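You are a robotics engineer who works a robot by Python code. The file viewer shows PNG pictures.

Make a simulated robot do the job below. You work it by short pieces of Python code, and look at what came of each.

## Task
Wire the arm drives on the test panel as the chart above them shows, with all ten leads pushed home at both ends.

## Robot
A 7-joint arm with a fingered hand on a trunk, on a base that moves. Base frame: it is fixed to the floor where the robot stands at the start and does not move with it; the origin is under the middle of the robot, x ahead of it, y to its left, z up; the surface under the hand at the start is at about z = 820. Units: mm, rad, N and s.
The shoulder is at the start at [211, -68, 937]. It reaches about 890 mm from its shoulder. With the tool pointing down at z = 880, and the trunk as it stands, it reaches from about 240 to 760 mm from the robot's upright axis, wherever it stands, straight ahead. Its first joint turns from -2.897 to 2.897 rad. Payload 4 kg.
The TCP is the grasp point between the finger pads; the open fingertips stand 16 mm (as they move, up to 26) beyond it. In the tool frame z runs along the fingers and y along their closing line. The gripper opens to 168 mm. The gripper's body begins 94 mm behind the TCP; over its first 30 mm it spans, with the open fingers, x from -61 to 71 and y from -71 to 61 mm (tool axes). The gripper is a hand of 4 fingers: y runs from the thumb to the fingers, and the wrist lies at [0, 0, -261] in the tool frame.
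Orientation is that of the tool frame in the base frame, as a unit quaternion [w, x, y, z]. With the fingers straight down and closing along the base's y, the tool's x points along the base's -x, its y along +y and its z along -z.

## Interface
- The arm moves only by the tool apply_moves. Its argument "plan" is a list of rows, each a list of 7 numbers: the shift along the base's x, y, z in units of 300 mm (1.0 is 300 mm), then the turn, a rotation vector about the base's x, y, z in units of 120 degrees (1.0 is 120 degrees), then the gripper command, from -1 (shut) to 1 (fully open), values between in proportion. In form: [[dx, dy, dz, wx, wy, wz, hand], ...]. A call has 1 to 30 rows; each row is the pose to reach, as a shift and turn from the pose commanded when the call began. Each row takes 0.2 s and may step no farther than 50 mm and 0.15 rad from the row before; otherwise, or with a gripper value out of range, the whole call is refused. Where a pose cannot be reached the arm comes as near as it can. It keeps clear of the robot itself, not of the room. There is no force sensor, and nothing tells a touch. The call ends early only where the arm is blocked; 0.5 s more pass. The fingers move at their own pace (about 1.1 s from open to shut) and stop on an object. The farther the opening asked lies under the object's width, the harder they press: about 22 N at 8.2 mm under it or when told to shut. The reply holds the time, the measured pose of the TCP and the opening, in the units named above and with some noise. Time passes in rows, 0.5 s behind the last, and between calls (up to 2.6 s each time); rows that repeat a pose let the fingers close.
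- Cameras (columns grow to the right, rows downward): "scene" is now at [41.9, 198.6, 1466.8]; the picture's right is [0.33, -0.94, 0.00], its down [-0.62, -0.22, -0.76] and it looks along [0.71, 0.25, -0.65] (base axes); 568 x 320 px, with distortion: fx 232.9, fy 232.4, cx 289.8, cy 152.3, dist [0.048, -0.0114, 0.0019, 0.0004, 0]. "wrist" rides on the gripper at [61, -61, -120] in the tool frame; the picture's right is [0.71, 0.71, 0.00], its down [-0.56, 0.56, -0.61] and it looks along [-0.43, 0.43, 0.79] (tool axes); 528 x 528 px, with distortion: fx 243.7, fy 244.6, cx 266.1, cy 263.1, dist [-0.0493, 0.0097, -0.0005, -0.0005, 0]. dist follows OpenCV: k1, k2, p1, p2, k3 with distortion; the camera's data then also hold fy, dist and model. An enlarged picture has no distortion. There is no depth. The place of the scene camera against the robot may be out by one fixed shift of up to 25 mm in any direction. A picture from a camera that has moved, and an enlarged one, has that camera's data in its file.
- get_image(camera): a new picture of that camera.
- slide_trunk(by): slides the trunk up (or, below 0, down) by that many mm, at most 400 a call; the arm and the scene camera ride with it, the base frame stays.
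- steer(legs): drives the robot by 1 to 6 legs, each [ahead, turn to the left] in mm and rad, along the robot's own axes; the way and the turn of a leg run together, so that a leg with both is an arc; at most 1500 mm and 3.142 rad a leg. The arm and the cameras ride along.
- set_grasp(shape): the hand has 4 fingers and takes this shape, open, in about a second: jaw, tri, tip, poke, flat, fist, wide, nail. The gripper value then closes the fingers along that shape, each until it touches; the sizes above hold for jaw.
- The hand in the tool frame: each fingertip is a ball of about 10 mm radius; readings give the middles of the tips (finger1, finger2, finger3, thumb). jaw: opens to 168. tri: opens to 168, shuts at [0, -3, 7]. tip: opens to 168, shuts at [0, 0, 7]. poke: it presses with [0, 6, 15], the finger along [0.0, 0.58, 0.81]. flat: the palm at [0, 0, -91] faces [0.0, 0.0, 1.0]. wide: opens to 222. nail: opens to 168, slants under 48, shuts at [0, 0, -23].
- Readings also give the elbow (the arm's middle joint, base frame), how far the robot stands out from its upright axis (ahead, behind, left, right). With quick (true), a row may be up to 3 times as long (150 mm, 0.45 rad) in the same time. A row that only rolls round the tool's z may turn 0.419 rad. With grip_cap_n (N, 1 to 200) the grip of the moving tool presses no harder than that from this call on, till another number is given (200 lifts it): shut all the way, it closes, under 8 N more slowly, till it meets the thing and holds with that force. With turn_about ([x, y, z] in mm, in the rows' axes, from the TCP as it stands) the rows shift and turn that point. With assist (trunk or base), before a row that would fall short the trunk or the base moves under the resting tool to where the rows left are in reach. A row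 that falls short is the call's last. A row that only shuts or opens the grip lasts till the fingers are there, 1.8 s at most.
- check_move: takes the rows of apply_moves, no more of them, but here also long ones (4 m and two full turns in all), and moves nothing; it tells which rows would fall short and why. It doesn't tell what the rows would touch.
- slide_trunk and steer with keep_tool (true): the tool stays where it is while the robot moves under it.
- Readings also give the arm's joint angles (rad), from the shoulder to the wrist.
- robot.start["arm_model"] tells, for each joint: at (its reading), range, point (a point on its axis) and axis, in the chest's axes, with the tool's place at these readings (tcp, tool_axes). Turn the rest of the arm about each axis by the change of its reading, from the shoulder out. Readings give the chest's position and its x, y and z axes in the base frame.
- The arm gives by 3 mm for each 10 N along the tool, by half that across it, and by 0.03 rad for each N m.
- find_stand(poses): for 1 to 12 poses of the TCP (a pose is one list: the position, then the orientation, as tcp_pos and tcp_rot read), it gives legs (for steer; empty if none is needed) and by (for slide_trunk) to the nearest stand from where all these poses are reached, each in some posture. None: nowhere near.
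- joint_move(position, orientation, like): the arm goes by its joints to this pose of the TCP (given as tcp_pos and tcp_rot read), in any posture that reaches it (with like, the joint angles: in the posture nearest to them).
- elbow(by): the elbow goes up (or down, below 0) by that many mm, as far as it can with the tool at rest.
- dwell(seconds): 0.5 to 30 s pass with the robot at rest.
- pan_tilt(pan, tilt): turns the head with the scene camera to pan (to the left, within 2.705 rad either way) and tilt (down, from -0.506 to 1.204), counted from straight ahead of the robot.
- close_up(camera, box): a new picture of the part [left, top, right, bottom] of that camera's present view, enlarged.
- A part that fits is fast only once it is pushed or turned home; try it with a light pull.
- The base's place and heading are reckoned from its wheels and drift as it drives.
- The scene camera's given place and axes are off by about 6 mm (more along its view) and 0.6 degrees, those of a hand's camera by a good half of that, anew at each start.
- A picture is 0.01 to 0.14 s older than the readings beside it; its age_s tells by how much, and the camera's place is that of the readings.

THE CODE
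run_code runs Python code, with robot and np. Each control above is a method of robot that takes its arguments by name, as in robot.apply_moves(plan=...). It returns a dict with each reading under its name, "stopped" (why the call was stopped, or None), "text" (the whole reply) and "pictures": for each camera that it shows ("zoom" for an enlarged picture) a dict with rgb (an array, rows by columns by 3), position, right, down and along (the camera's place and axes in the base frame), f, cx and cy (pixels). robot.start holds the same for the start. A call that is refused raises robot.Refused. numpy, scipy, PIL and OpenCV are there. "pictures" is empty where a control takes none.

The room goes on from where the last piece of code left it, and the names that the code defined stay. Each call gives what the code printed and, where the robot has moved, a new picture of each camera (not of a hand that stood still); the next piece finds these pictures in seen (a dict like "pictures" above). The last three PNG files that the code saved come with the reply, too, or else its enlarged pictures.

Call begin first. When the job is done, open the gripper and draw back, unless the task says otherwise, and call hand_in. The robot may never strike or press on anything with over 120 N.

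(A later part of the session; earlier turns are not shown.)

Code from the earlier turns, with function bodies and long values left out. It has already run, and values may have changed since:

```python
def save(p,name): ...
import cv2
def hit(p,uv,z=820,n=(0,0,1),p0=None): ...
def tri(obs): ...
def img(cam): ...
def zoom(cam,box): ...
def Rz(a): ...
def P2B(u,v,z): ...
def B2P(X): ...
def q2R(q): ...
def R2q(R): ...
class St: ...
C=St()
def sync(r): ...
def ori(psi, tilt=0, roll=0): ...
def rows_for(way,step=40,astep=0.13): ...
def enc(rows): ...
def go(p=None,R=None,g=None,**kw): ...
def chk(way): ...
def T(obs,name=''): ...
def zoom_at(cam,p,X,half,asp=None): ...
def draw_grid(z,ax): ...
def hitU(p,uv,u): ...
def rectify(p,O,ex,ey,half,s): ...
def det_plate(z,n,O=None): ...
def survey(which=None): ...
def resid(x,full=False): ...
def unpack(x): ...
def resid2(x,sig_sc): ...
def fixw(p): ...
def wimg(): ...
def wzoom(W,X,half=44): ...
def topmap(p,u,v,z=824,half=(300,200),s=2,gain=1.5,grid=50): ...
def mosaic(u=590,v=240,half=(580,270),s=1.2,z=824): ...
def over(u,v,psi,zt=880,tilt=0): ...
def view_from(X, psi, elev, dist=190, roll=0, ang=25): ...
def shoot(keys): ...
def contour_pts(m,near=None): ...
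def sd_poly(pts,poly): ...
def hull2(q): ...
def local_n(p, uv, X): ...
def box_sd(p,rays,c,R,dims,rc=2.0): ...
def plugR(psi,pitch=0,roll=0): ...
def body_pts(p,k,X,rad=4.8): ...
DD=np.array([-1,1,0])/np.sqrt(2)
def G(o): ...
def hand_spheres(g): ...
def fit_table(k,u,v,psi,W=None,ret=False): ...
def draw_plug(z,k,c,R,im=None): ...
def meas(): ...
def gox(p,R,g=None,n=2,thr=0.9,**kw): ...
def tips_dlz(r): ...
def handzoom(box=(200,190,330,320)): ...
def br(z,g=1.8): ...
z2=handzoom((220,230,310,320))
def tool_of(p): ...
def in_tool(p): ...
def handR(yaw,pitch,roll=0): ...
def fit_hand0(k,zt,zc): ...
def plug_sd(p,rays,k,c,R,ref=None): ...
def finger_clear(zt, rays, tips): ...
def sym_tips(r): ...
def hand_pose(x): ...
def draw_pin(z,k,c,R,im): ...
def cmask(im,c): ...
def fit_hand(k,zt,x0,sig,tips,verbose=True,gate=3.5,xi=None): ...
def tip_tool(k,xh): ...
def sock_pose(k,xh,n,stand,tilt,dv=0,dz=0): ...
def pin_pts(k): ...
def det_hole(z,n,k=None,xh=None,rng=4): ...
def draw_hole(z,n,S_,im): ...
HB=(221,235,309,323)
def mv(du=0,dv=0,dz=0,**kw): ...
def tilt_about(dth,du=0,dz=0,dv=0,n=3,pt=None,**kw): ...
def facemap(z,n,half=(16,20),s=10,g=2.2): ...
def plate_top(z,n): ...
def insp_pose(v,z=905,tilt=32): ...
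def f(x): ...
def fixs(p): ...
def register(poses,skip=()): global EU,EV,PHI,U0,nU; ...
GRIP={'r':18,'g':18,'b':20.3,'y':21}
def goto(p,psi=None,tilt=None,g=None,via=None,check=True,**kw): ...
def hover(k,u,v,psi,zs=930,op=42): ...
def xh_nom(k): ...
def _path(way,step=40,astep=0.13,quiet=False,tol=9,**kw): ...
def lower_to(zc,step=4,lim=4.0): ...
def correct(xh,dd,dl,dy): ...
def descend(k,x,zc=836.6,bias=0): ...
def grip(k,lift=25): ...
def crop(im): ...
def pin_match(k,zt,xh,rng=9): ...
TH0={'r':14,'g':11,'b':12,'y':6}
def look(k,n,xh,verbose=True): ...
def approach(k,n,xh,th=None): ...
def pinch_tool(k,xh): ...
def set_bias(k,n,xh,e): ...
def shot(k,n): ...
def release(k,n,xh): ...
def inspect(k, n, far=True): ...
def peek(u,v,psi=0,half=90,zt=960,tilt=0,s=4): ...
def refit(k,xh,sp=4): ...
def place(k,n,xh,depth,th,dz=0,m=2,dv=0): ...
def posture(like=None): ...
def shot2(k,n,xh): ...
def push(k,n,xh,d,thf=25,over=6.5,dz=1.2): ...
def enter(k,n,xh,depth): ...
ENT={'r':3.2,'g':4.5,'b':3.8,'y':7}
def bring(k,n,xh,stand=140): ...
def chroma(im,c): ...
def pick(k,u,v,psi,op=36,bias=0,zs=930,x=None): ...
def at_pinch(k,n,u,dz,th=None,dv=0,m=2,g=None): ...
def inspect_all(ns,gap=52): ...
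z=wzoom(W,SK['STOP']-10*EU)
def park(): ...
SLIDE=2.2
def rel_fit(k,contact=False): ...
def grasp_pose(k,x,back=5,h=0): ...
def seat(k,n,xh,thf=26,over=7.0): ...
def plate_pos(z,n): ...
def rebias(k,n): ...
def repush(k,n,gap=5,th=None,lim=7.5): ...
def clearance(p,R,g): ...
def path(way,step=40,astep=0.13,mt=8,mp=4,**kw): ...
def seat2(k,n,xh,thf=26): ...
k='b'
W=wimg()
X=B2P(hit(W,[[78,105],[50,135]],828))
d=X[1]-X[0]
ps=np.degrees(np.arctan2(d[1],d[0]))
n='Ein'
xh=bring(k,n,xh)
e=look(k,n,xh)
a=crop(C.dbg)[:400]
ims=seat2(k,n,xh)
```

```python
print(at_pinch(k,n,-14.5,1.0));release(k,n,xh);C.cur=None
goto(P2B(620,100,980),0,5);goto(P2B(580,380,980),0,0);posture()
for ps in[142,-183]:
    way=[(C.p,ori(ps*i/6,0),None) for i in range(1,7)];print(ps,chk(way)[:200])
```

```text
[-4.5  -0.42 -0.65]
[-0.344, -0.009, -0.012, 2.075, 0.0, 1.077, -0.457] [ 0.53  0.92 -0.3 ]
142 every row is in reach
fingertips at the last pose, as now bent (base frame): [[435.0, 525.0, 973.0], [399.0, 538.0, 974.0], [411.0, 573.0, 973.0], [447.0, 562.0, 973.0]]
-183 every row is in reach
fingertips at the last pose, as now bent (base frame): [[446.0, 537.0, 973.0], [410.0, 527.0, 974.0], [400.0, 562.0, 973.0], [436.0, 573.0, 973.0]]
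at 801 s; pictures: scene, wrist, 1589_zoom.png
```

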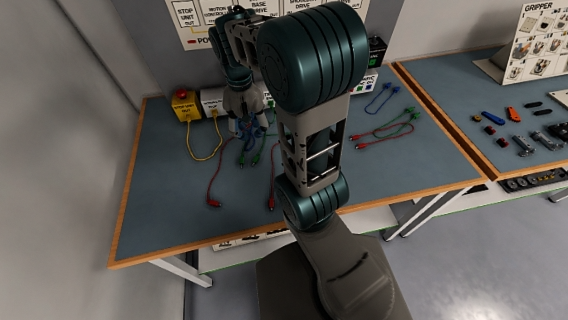

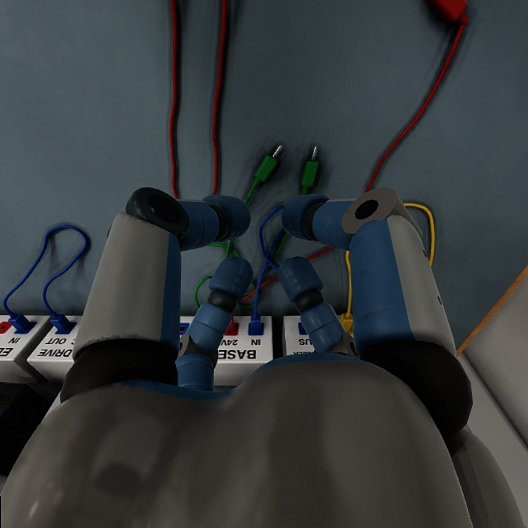

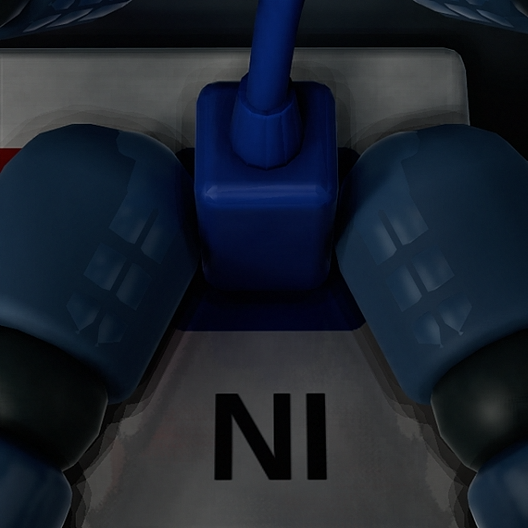

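```python
k='g';xh=pick(k,574,380,142,op=33)
goto(P2B(470,410,880),142,0,step=12);save(img('scene'),'c.png')
goto(P2B(450,400,1000),70,0,step=15);goto(P2B(480,390,1130),10,25,step=15)
robot.dwell(seconds=0.5);z=fixs(zoom('scene',[170,90,330,180]));save(br(z,1.6),'a.png')
```

```text
plug g [573.68 381.77 145.36] inl 0.90
hand [24.64 -1.11 11.45 -0.6  -0.01  0.03] n 339 inl 0.80 tip [52.64 -1.4  11.46]
tcp z 838.0 [7.4 6.5 7.2 7.5]
[[-9.3, 9.1, 4.3], [14.2, 14.1, 7.1], [13.6, -13.6, 6.6], [-9.6, -10.0, 5.2]]
hand [22.47  1.2  11.45 -7.95 -0.01 -0.09] n 109 inl 0.70 tip [50.2  -2.67 11.46]
Traceback (most recent call last):
  File "code94", line 1, in <module>
    k='g';xh=pick(k,574,380,142,op=33)
             ~~~~^^^^^^^^^^^^^^^^^^^^^
  File "code75", line 13, in pick
    if abs(xh[0]-x0[0])>4 or abs(xh[1])>2 or abs(xh[3])>5: raise RuntimeError('grip off')
                                                           ^^^^^^^^^^^^^^^^^^^^^^^^^^^^^^
RuntimeError: grip off
at 815 s; pictures: scene, wrist, b.png
```

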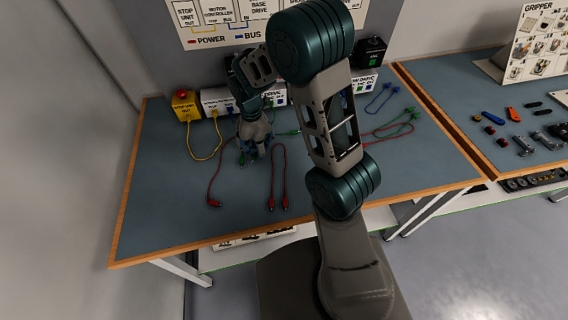

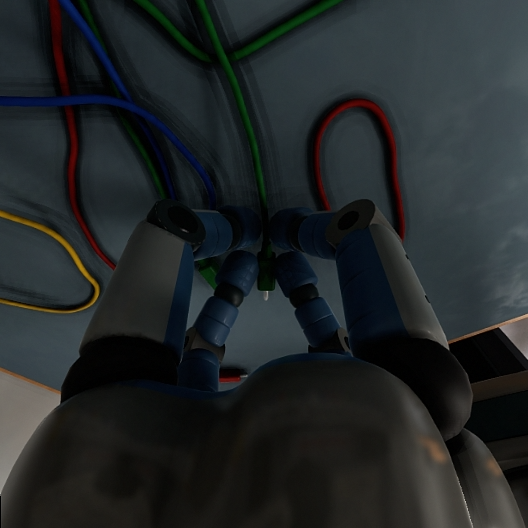

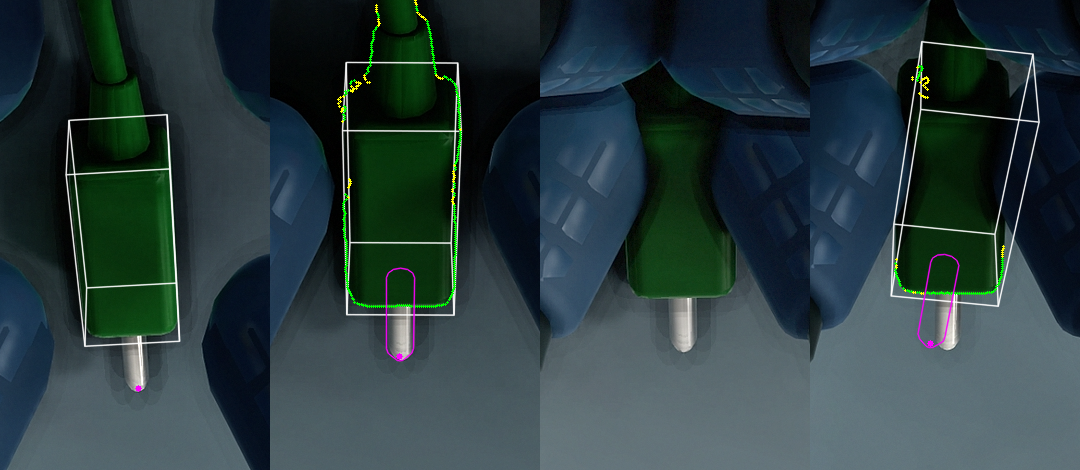

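```python
xh=np.array([22.3,-0.6,11.45,0,0,0])
def grip(k,lift=25):
    go(g=G(GRIP[k]),mt=-4,quiet=True);robot.dwell(seconds=0.5)
    a=crop(br(handzoom(HB),1.8))
    r=go(C.p+[0,0,lift],step=8,mt=-4,quiet=True);r=robot.dwell(seconds=1.5);C.last=r;print(tips_dlz(r).round(1).tolist())
    x0=xh_nom(k);x0[1]=-0.6
    xh=fit_hand(k,in_tool(handzoom(HB)),x0,np.array([4,0.5,0.1,1.5,0.3,1]),sym_tips(r));return xh,np.hstack([a,crop(C.dbg)])
goto(P2B(470,410,880),142,0,step=12)
goto(P2B(450,400,1000),70,0,step=15);goto(P2B(480,390,1130),10,25,step=15)
robot.dwell(seconds=0.5);z=fixs(zoom('scene',[170,90,330,180]));save(br(z,1.6),'a.png')
```

```text
at 825 s; pictures: scene, wrist, a.png
```

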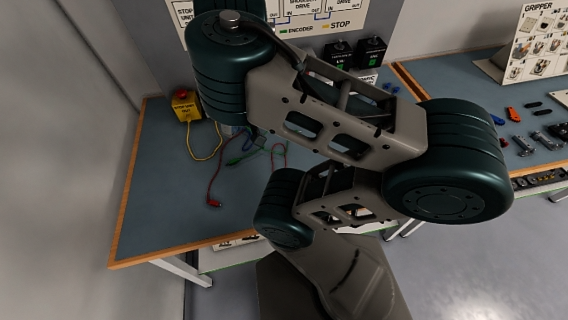

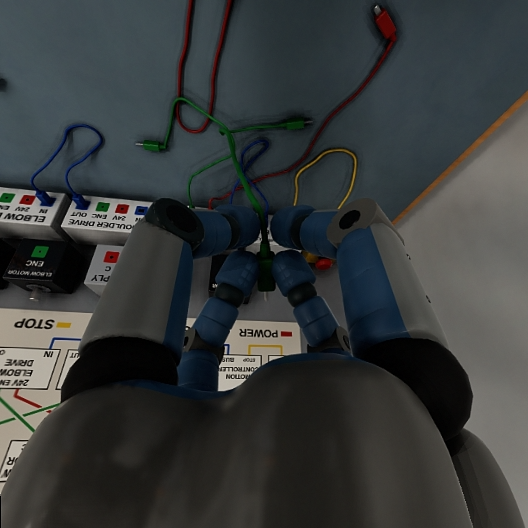

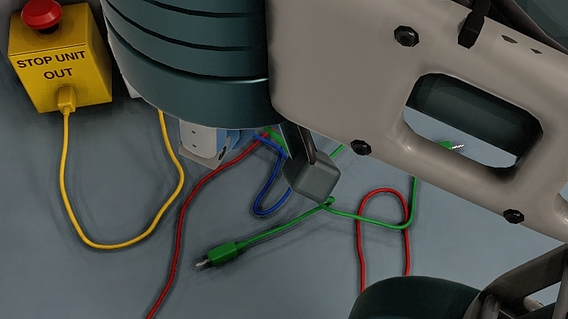

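```python
z=fixw(zoom('wrist',[130,60,330,260]));save(cv2.resize(br(z,1.7)[::-1,::-1],None,fx=1.6,fy=1.6,interpolation=cv2.INTER_CUBIC),'a.png')
z=fixw(zoom('wrist',[190,90,278,178]));save(br(z,1.7)[::-1,::-1],'b.png');print(tips_dlz(robot.dwell(seconds=0.5)).round(1).tolist())
```

```text
[[-12.7, 12.8, 7.2], [12.3, 12.9, 6.0], [14.0, -12.7, 6.4], [-12.9, -13.2, 7.0]]
at 825 s; pictures: scene, wrist, a.png, b.png
```

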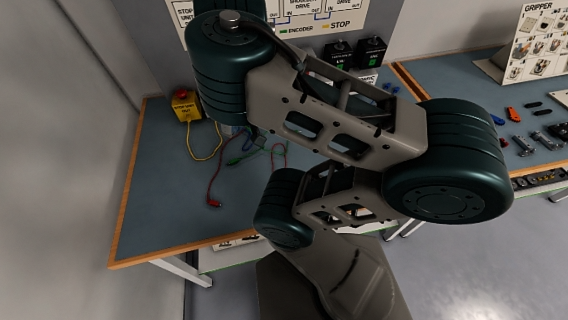

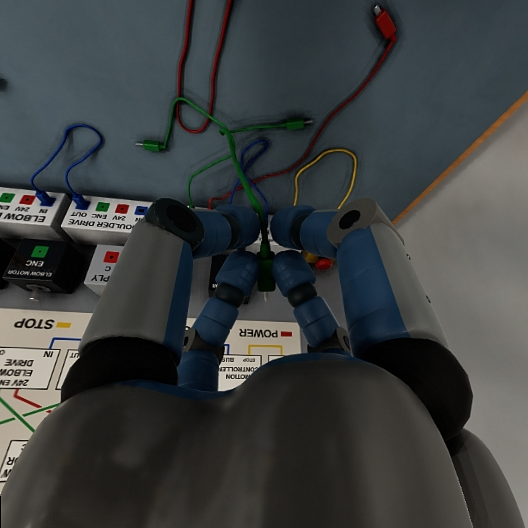

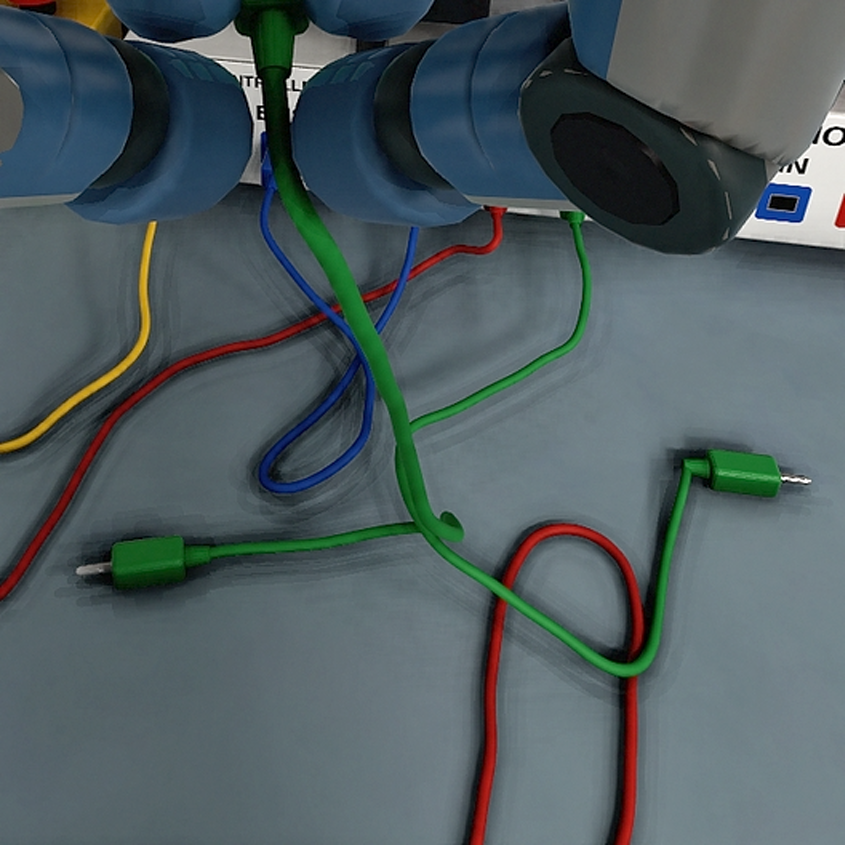

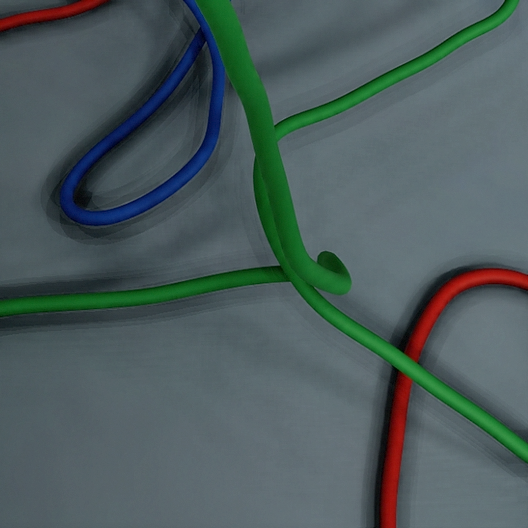

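```python
goto(P2B(530,490,1190),20,30,step=12);robot.dwell(seconds=1);save(cv2.resize(br(wimg(),1.6)[:280][::-1,::-1],None,fx=1.5,fy=1.5),'b.png')
goto(P2B(540,500,1290),25,30,step=12);robot.dwell(seconds=1);save(cv2.resize(br(wimg(),1.6)[:280][::-1,::-1],None,fx=1.5,fy=1.5),'a.png')
```

```text
at 833 s; pictures: scene, wrist, b.png, a.png
```

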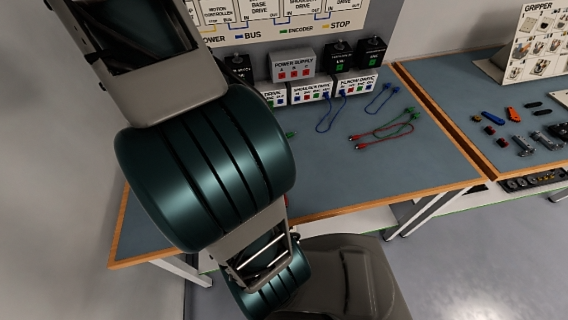

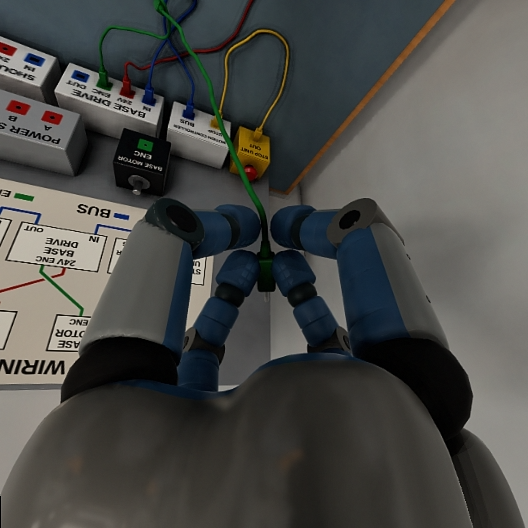

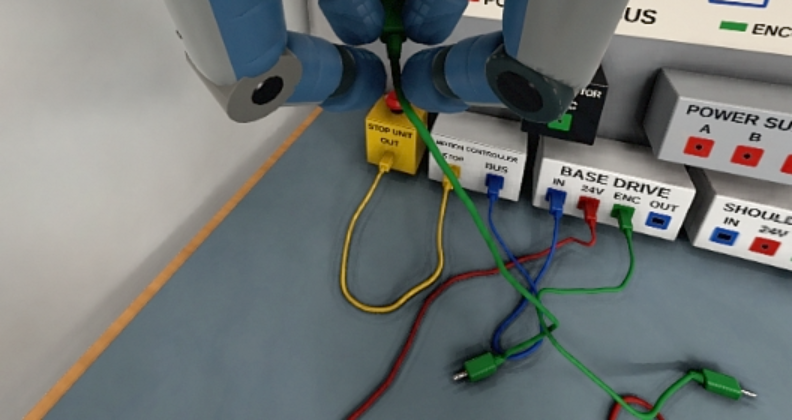

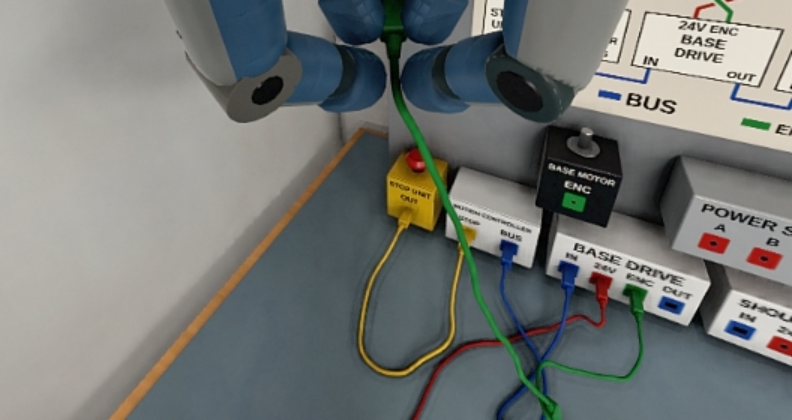

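```python
goto(None,25,12);robot.dwell(seconds=1);W=wimg()
z=fixw(zoom('wrist',[60,0,260,200]));save(cv2.resize(br(z,1.7)[::-1,::-1],None,fx=1.4,fy=1.4,interpolation=cv2.INTER_CUBIC),'a.png')
```

```text
at 836 s; pictures: scene, wrist, a.png
```

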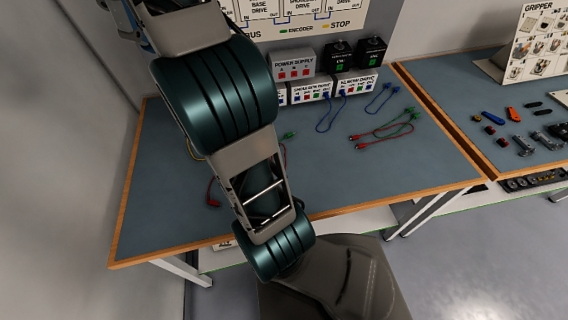

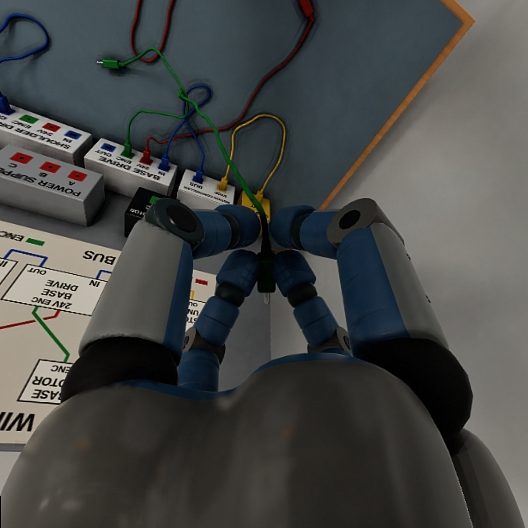

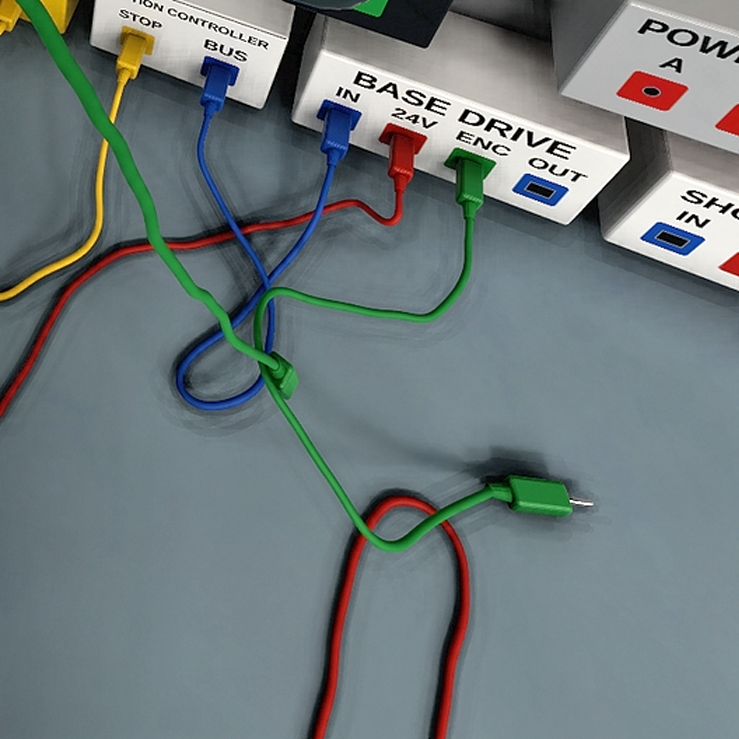

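```python
goto(P2B(570,380,1310),5,20,step=12);robot.dwell(seconds=1);goto(P2B(570,340,1350),0,25,step=10);robot.dwell(seconds=2)
z=fixw(zoom('wrist',[150,0,380,230]));save(cv2.resize(br(z,1.7)[::-1,::-1],None,fx=1.2,fy=1.2,interpolation=cv2.INTER_CUBIC),'a.png')
```

```text
at 844 s; pictures: scene, wrist, a.png
```

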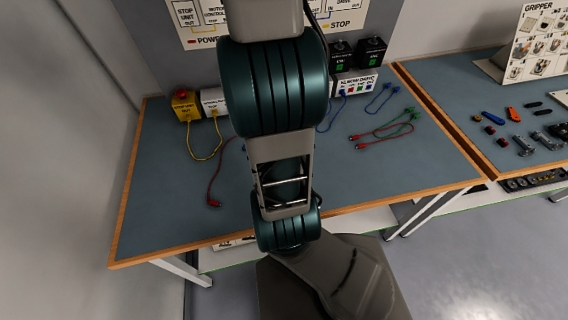

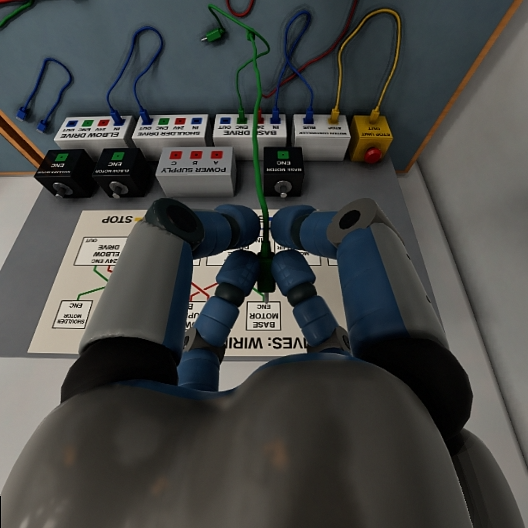

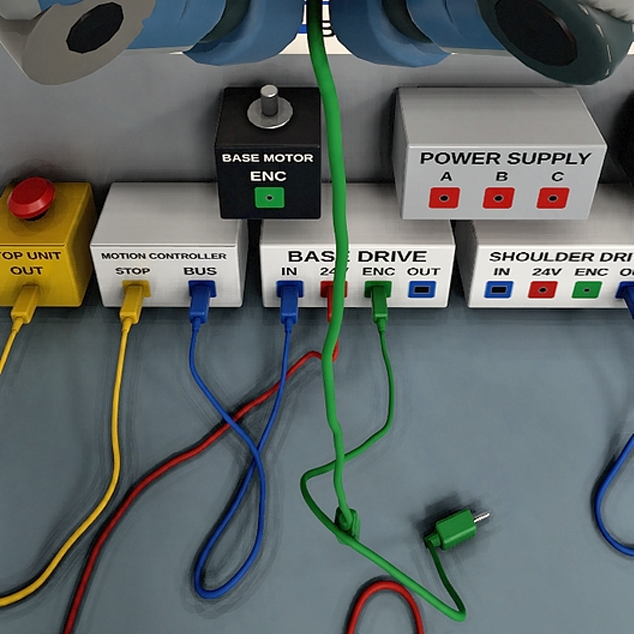

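```python
z1=fixw(zoom('wrist',[195,0,295,100]))
goto(P2B(570,290,1350),0,18,step=10);robot.dwell(seconds=2)
z2=fixw(zoom('wrist',[205,10,345,150]));save(np.hstack([br(z,1.7)[::-1,::-1] for z in(z1,z2)]),'a.png')
```

```text
Traceback (most recent call last):
  File "code100", line 2, in <module>
    goto(P2B(570,290,1350),0,18,step=10);robot.dwell(seconds=2)
    ~~~~^^^^^^^^^^^^^^^^^^^^^^^^^^^^^^^^
  File "code49", line 11, in goto
    if not s.startswith('every'): raise RuntimeError(s)
                                  ^^^^^^^^^^^^^^^^^^^^^
RuntimeError: would fall short: row 1 (row 1: joint 6 at its end (1 is at the shoulder); short by 32.0 mm and 0.087 rad; no clear posture reaches the last pose from here; it does with the tool turned by [0.227, -0.122, 0.07] rad about the base axes; with assist the robot looks for a place from which the rows are in reach)
fingertips at the last pose, as now bent (base frame): [[429.0, 470.0, 1339.0], [452.0, 478.0, 1348.0], [460.0, 454.0, 1348.0], [438.0, 446.0, 1339.0]]
at 844 s; pictures: scene, wrist, 1659_zoom.png
```

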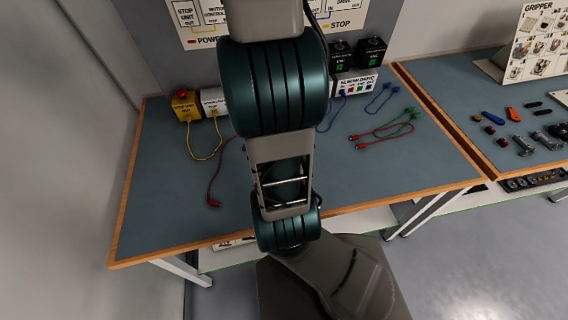

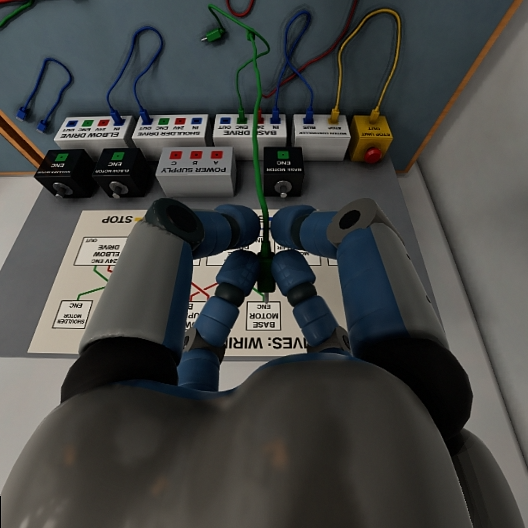

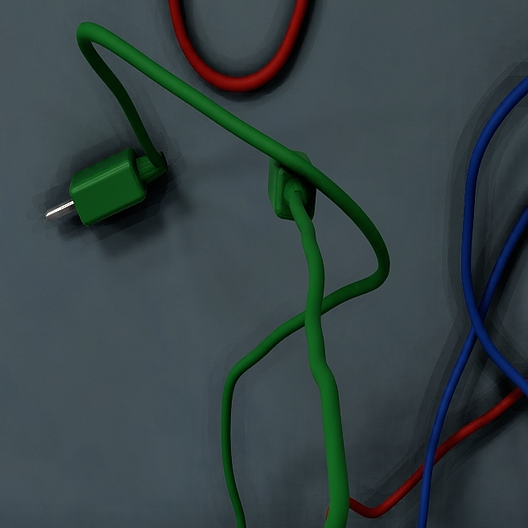

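```python
goto(P2B(640,290,1335),0,36,step=10);goto(P2B(670,220,1330),-5,42,step=10);robot.dwell(seconds=2)
goto(P2B(640,130,1340),-10,45,step=10);robot.dwell(seconds=2)
z=fixs(zoom('scene',[220,90,380,180]));save(br(z,1.6),'a.png')
```

```text
at 857 s; pictures: scene, wrist, a.png
```

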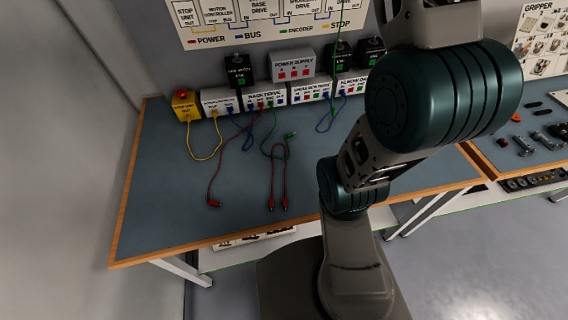

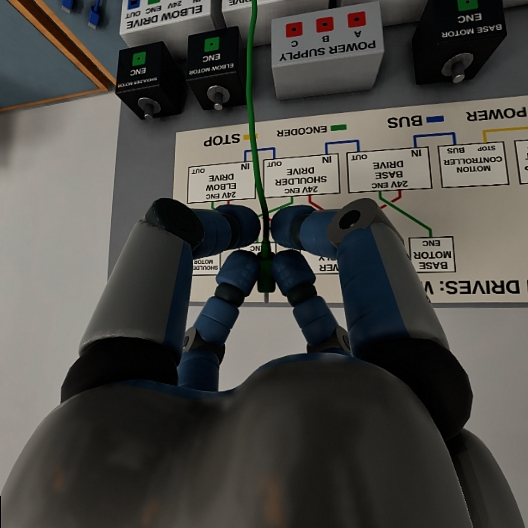

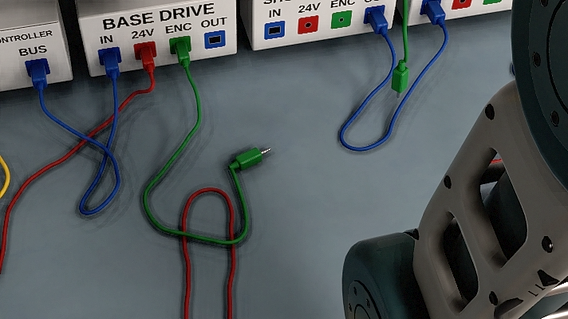

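```python
goto(P2B(490,90,1340),-15,35,step=10);robot.dwell(seconds=2)
goto(P2B(490,90,1300),-15,30,step=8);goto(P2B(540,90,1245),-10,25,step=10);goto(P2B(640,93,1080),0,15,step=15)
goto(P2B(650,93,950),0,11,step=15)
n='Senc';C.cur=n;xh=bring(k,n,xh);save(C.bim,'a.png');print(C.last['joint angles'])
```

```text
refit [23.16 -0.36 10.79 -0.34  3.84 -0.04] shift [-1 10] 2.51 tip [51.09 -0.53  8.92]
tip-hole [-14.12  -0.37   1.84] off [-0.25  0.17] r-c [-1.04 -0.62  1.97] sc 37 1.00
tip-hole [-8.5  -0.06  0.24] off [0.25 0.75] r-c [-0.02 -0.18  2.51] sc 32 1.00
tip-hole [-6.34 -0.43 -0.  ] off [ 0.67 -1.08] r-c [-1.93 -0.2   1.55] sc 37 0.92
tip-hole [-3.86  0.36  0.12] off [ 0.42 -1.  ] r-c [-1.07 -0.08  1.35] sc 32 0.75
tip-hole [-2.69  0.14 -0.03] off [ 0.17 -1.08] r-c [-1.97 -0.2   1.66] sc 34 0.71
bias [-1.   -0.36  2.18]
tip-hole [ 0.61 -0.59  0.58] off [ 0.42 -0.83] r-c [-1.58 -0.6   2.14] sc 25 0.52
tip-hole [ 3.12 -0.56 -0.45] off [-0.83 -0.75] r-c [-4.28 -2.17  2.04] sc 29 0.38
bias [-1.63 -0.85  1.88]
[0.794, -0.78, 0.747, 1.45, -0.014, 0.726, -0.815]
at 888 s; pictures: scene, wrist, a.png
```

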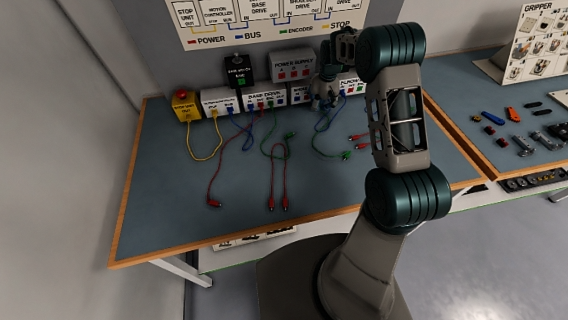

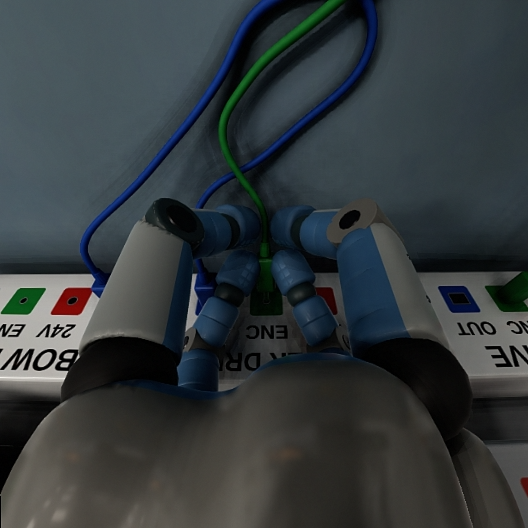

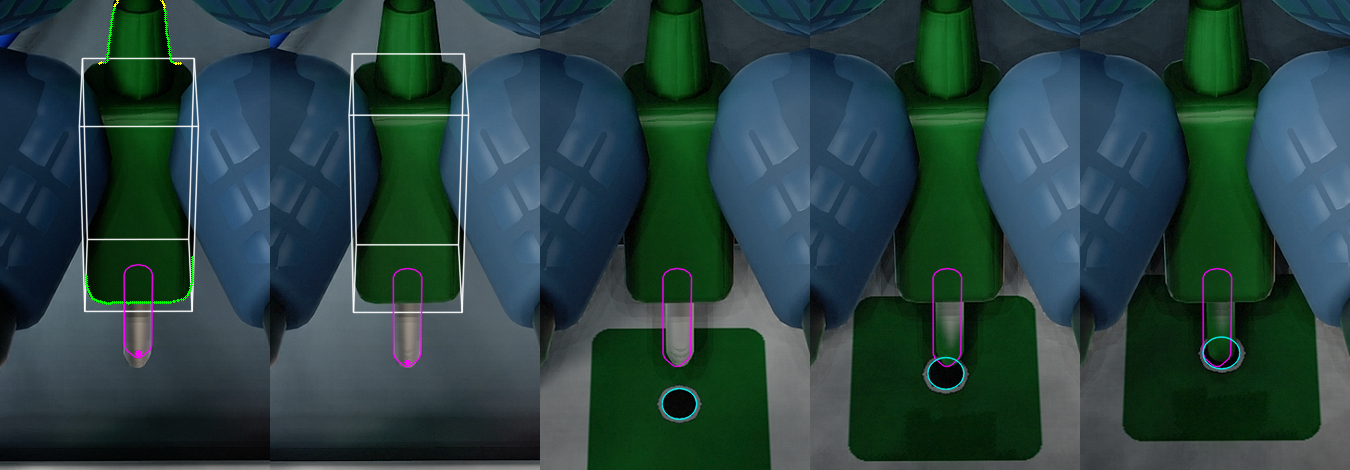

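```python
C.bias=np.array([-1.5,-0.6,1.8]);ims=seat2(k,n,xh);save(np.hstack(ims),'a.png')
```

```text
pivot [-2.19 -0.83 -0.49]
neutral [-1.25 -0.16  1.77] 11.0 [-3.3 -1.  -0.8] 12 [-4.1 -1.  -1.1]
rebias [-1.87 -0.53  0.9 ] plate -0.67 -0.13 0.49 0.48
(-27.5, array([-1.7, -0.4,  0.8])) (-24.5, array([-2.7, -0. ,  0.5])) (-21.5, array([-2.9,  1. , -1. ])) (-19.5, array([-4.4,  0.2, -0.1])) (-17.5, array([-3.5, -1.2,  1.5])) (-15.5, array([-4.2, -0.4, -0.7]))
at 907 s; pictures: scene, wrist, a.png
```

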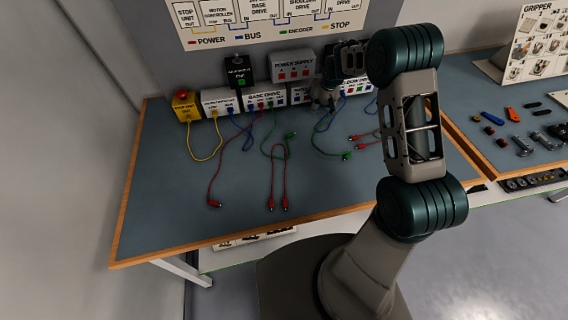

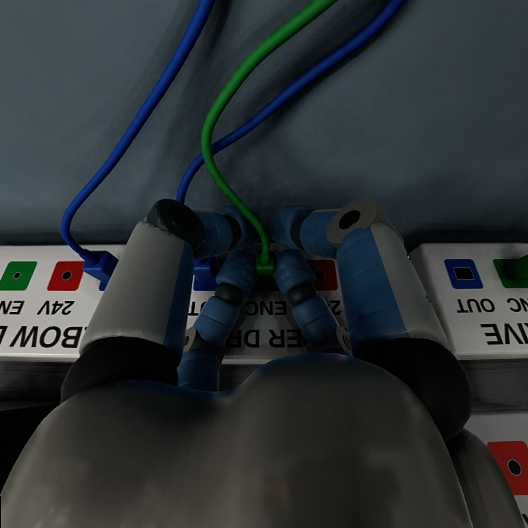

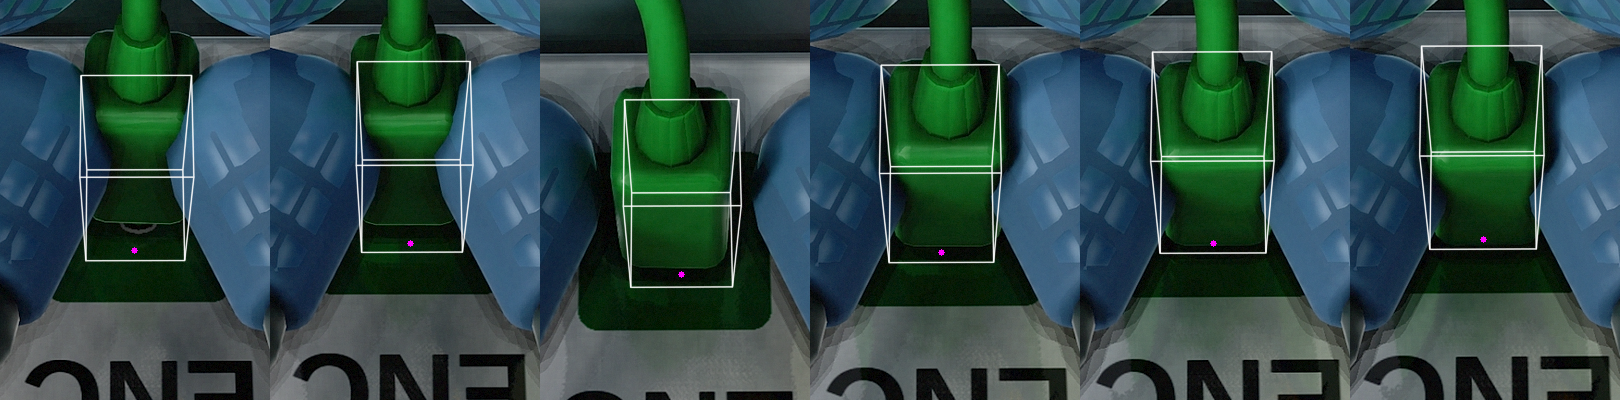

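```python
print(at_pinch(k,n,-14,1.0));release(k,n,xh);C.cur=None
goto(P2B(660,150,1000),0,5,mp=2);posture()
save(peek(640,250,half=110,s=3,zt=1000),'a.png')
```

```text
[-4.6  -0.99 -0.97]
[0.147, -0.005, 0.106, 1.869, -0.037, 1.079, -0.92] [ 0.15 -0.45  0.7 ]
at 918 s; pictures: scene, wrist, a.png
```

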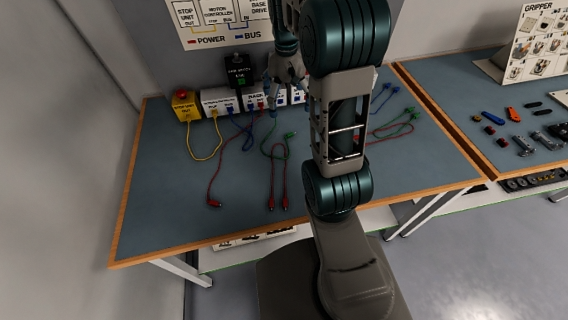

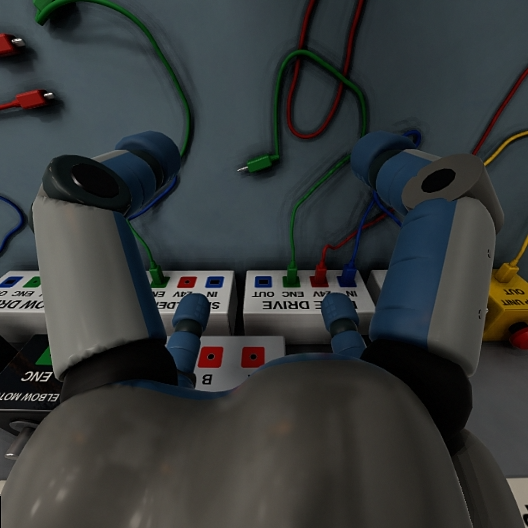

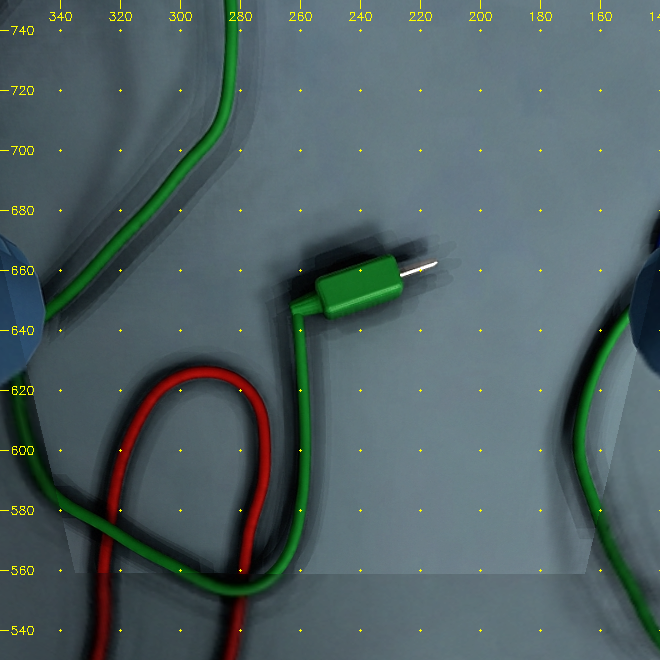

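```python
def putdown(u,v,psi,k,xh,op=36):
    R=ori(psi,0);p=P2B(u,v,0)-R@(xh[0]*DD);goto(np.r_[p[:2],max(C.p[2],865)],psi,0,step=15)
    goto(np.r_[p[:2],848],step=8);lower_to(837.3);go(g=G(op),mt=-4,quiet=True);go(C.p+[0,0,25],step=8,mt=-4,quiet=True);robot.dwell(seconds=0.5)
def pick_mid(k,u,v,psi,sl=-7,op=33):
    global SLIDE
    SLIDE=sl
    try:
        x=hover(k,u,v,psi,op=op);xh=descend(k,x);go(g=G(GRIP[k]),mt=-4,quiet=True);robot.dwell(seconds=0.5);go(C.p+[0,0,25],step=8,mt=-4,quiet=True)
    finally: SLIDE=2.2
    xh[0]-=2;return xh
k='g';xh=pick_mid(k,654,240,-72);a=crop(br(handzoom(HB)))
putdown(690,215,-30,k,xh)
save(np.hstack([a,crop(br(handzoom((221,222,309,310))))]),'a.png')
```

```text
plug g [657.03 240.8  -71.33] inl 0.92
hand [15.18 -0.89 11.45  0.7  -0.01 -0.01] n 325 inl 0.76 tip [43.18 -0.55 11.45]
tcp z 838.2 [7.  7.2 7.2 7. ]
at 937 s; pictures: scene, wrist, a.png
```

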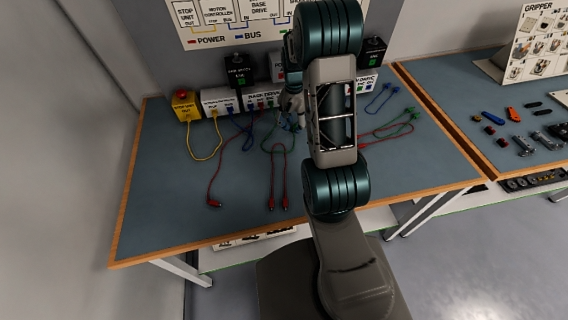

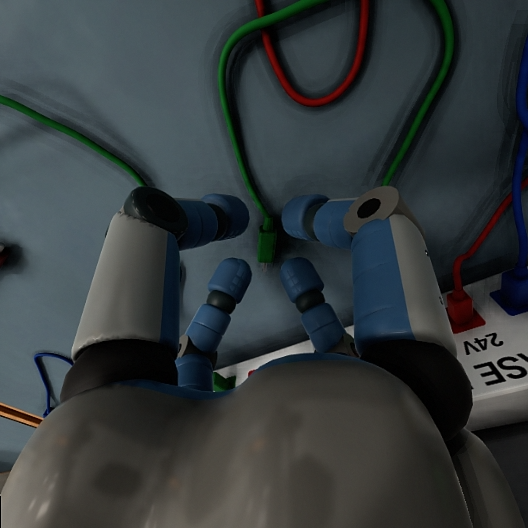

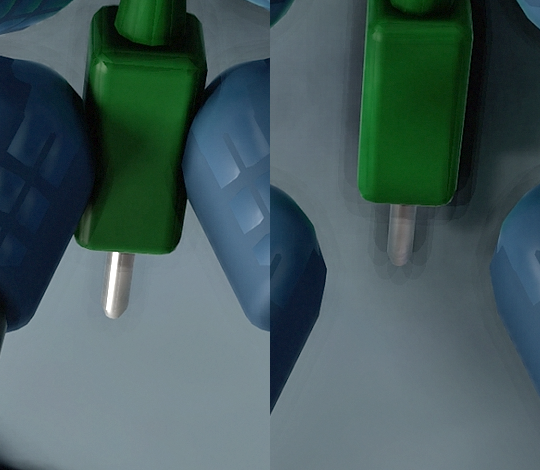

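```python
def bring_up(k,n,xh,via=None):
    p,R=sock_pose(k,xh,n,150,TH0[k])
    if via is not None:
        for w in via: goto(P2B(*w[:3]),w[3],TH0[k],step=15)
    goto(np.r_[p[:2],C.p[2]*0.3+p[2]*0.7],-xh[3],TH0[k],step=15);goto(p+[0,0,10],step=15)
    xh=refit(k,xh);d0=C.dbg
    ims=approach(k,n,xh,th=TH0[k]-min(xh[4],0)*0.5);set_bias(k,n,xh,C.e);ims.append(enter(k,n,xh,ENT[k]));C.bim=np.hstack([d0]+ims);return xh
x=fit_table(k,690,215,-31);xh=pick(k,0,0,0,x=x)
n='BM';C.cur=n;xh=bring_up(k,n,xh,via=[(640,260,960,-10)]);save(C.bim,'a.png')
```

```text
plug g [692.85 212.72 -34.64] inl 0.94
hand [23.62  0.05 11.45  0.6  -0.01  0.04] n 356 inl 0.87 tip [51.62  0.35 11.46]
tcp z 838.1 [6.3 8.  7.4 6.1]
[[-12.4, 12.9, 7.2], [13.4, 13.2, 7.1], [13.2, -13.1, 6.8], [-13.4, -13.7, 6.5]]
hand [22.16 -0.33 11.46  1.72 -0.08 -0.11] n 149 inl 0.60 tip [50.14  0.51 11.5 ]
refit [22.11 -0.38 11.65  2.34 -1.3  -0.12] shift [-6 -1] 2.76 tip [50.08  0.76 12.29]
tip-hole [-13.61  -1.27   0.61] off [0.17 0.17] r-c [-0.54 -1.1   0.73] sc 35 1.00
tip-hole [-9.44 -0.02  0.58] off [ 0.58 -1.33] r-c [-2.2  -0.67  0.55] sc 35 1.00
tip-hole [-5.8   0.22 -0.07] off [ 1.08 -0.5 ] r-c [-0.71  0.01  0.54] sc 29 0.90
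tip-hole [-3.96  0.85  0.1 ] off [ 0.17 -0.83] r-c [-1.31 -0.03  0.7 ] sc 28 0.77
tip-hole [-2.49  0.69 -0.37] off [1.25 0.67] r-c [0.16 1.69 0.93] sc 27 0.73
tip-hole [-0.96 -0.54  0.63] off [ 1.08 -0.92] r-c [-0.76  1.02  0.76] sc 22 0.63
tip-hole [-1.86  0.31  0.07] off [ 0.08 -0.08] r-c [0.13 0.32 1.35] sc 26 0.67
bias [-0.07  0.25  1.56]
tip-hole [ 0.14 -0.02  0.03] off [-0.33 -1.  ] r-c [-1.57 -0.2   1.09] sc 18 0.63
tip-hole [ 3.49  0.34 -0.74] off [ 0.75 -1.08] r-c [-3.18  1.26  0.35] sc 16 0.37
bias [-0.75  0.34  0.93]
at 968 s; pictures: scene, wrist, b.png, a.png
```

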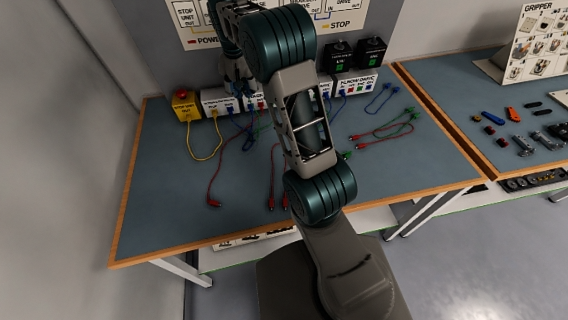

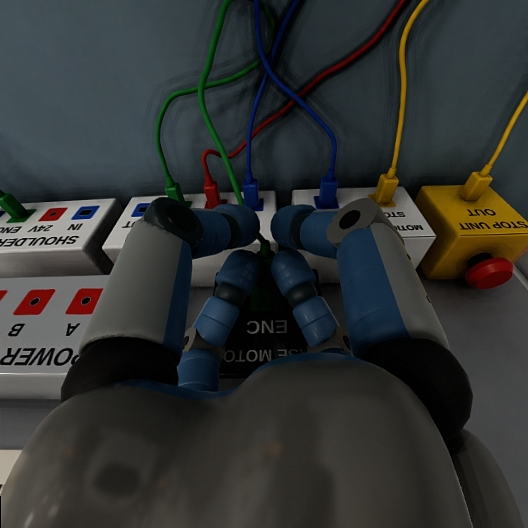

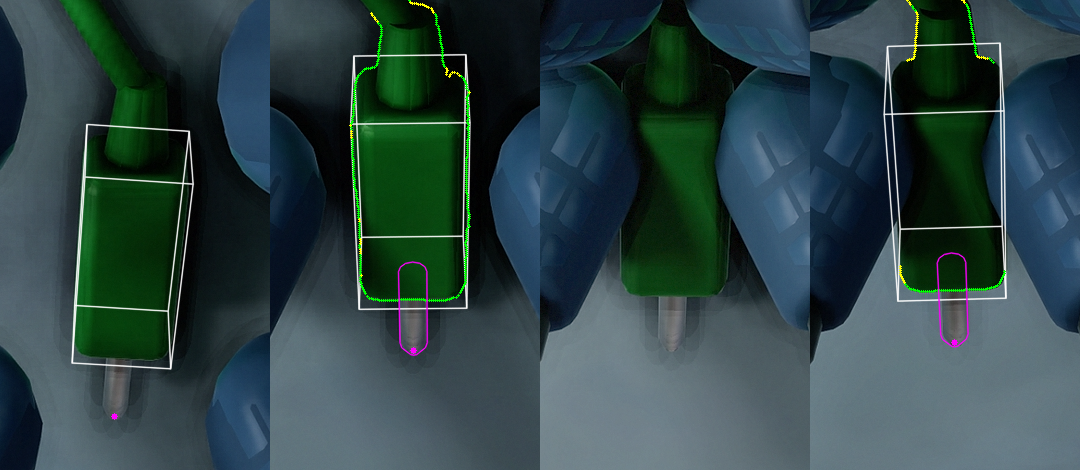

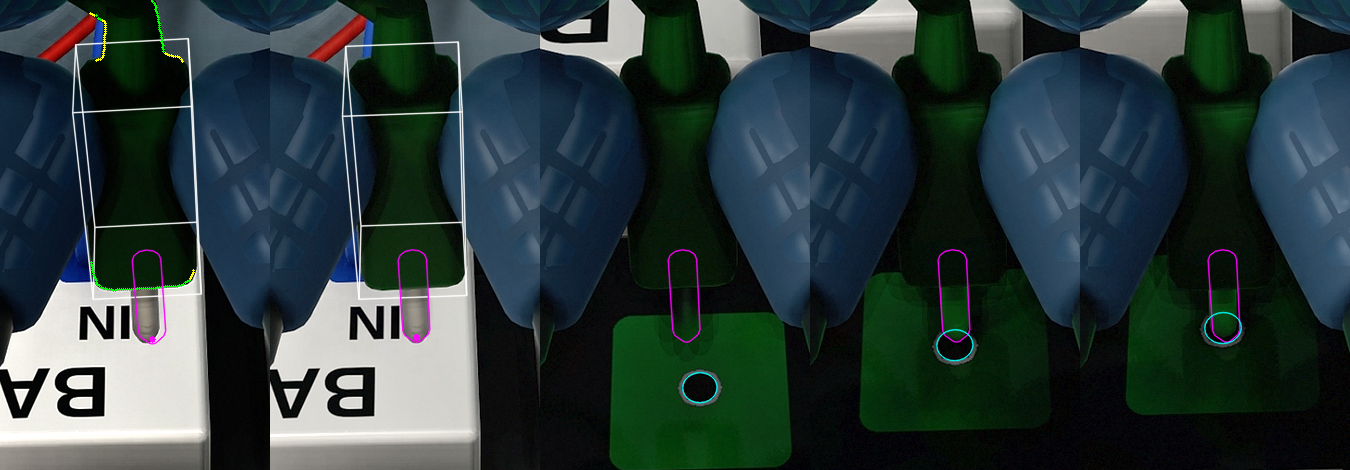

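```python
ims=seat2(k,n,xh);save(np.hstack(ims),'a.png')
```

```text
pivot [-1.23 -0.12  0.15]
neutral [-0.45  0.75  0.94] 11.0 [-3.3 -0.1 -0.9] 12 [-3.8  0.2 -0.6]
rebias [-0.7  -0.14  1.44] plate 0.58 -0.16 0.17 0.6
(-27.5, array([ 0.2, -0.2,  1.1])) (-24.5, array([-1.3, -0.1,  1.4])) (-21.5, array([-3.9,  0.2,  0. ])) (-19.5, array([-5.1,  0.5,  0.1])) (-17.5, array([-2.7, -0.7,  0.9])) (-15.5, array([-3.6, -0.2, -0.7]))
at 988 s; pictures: scene, wrist, a.png
```

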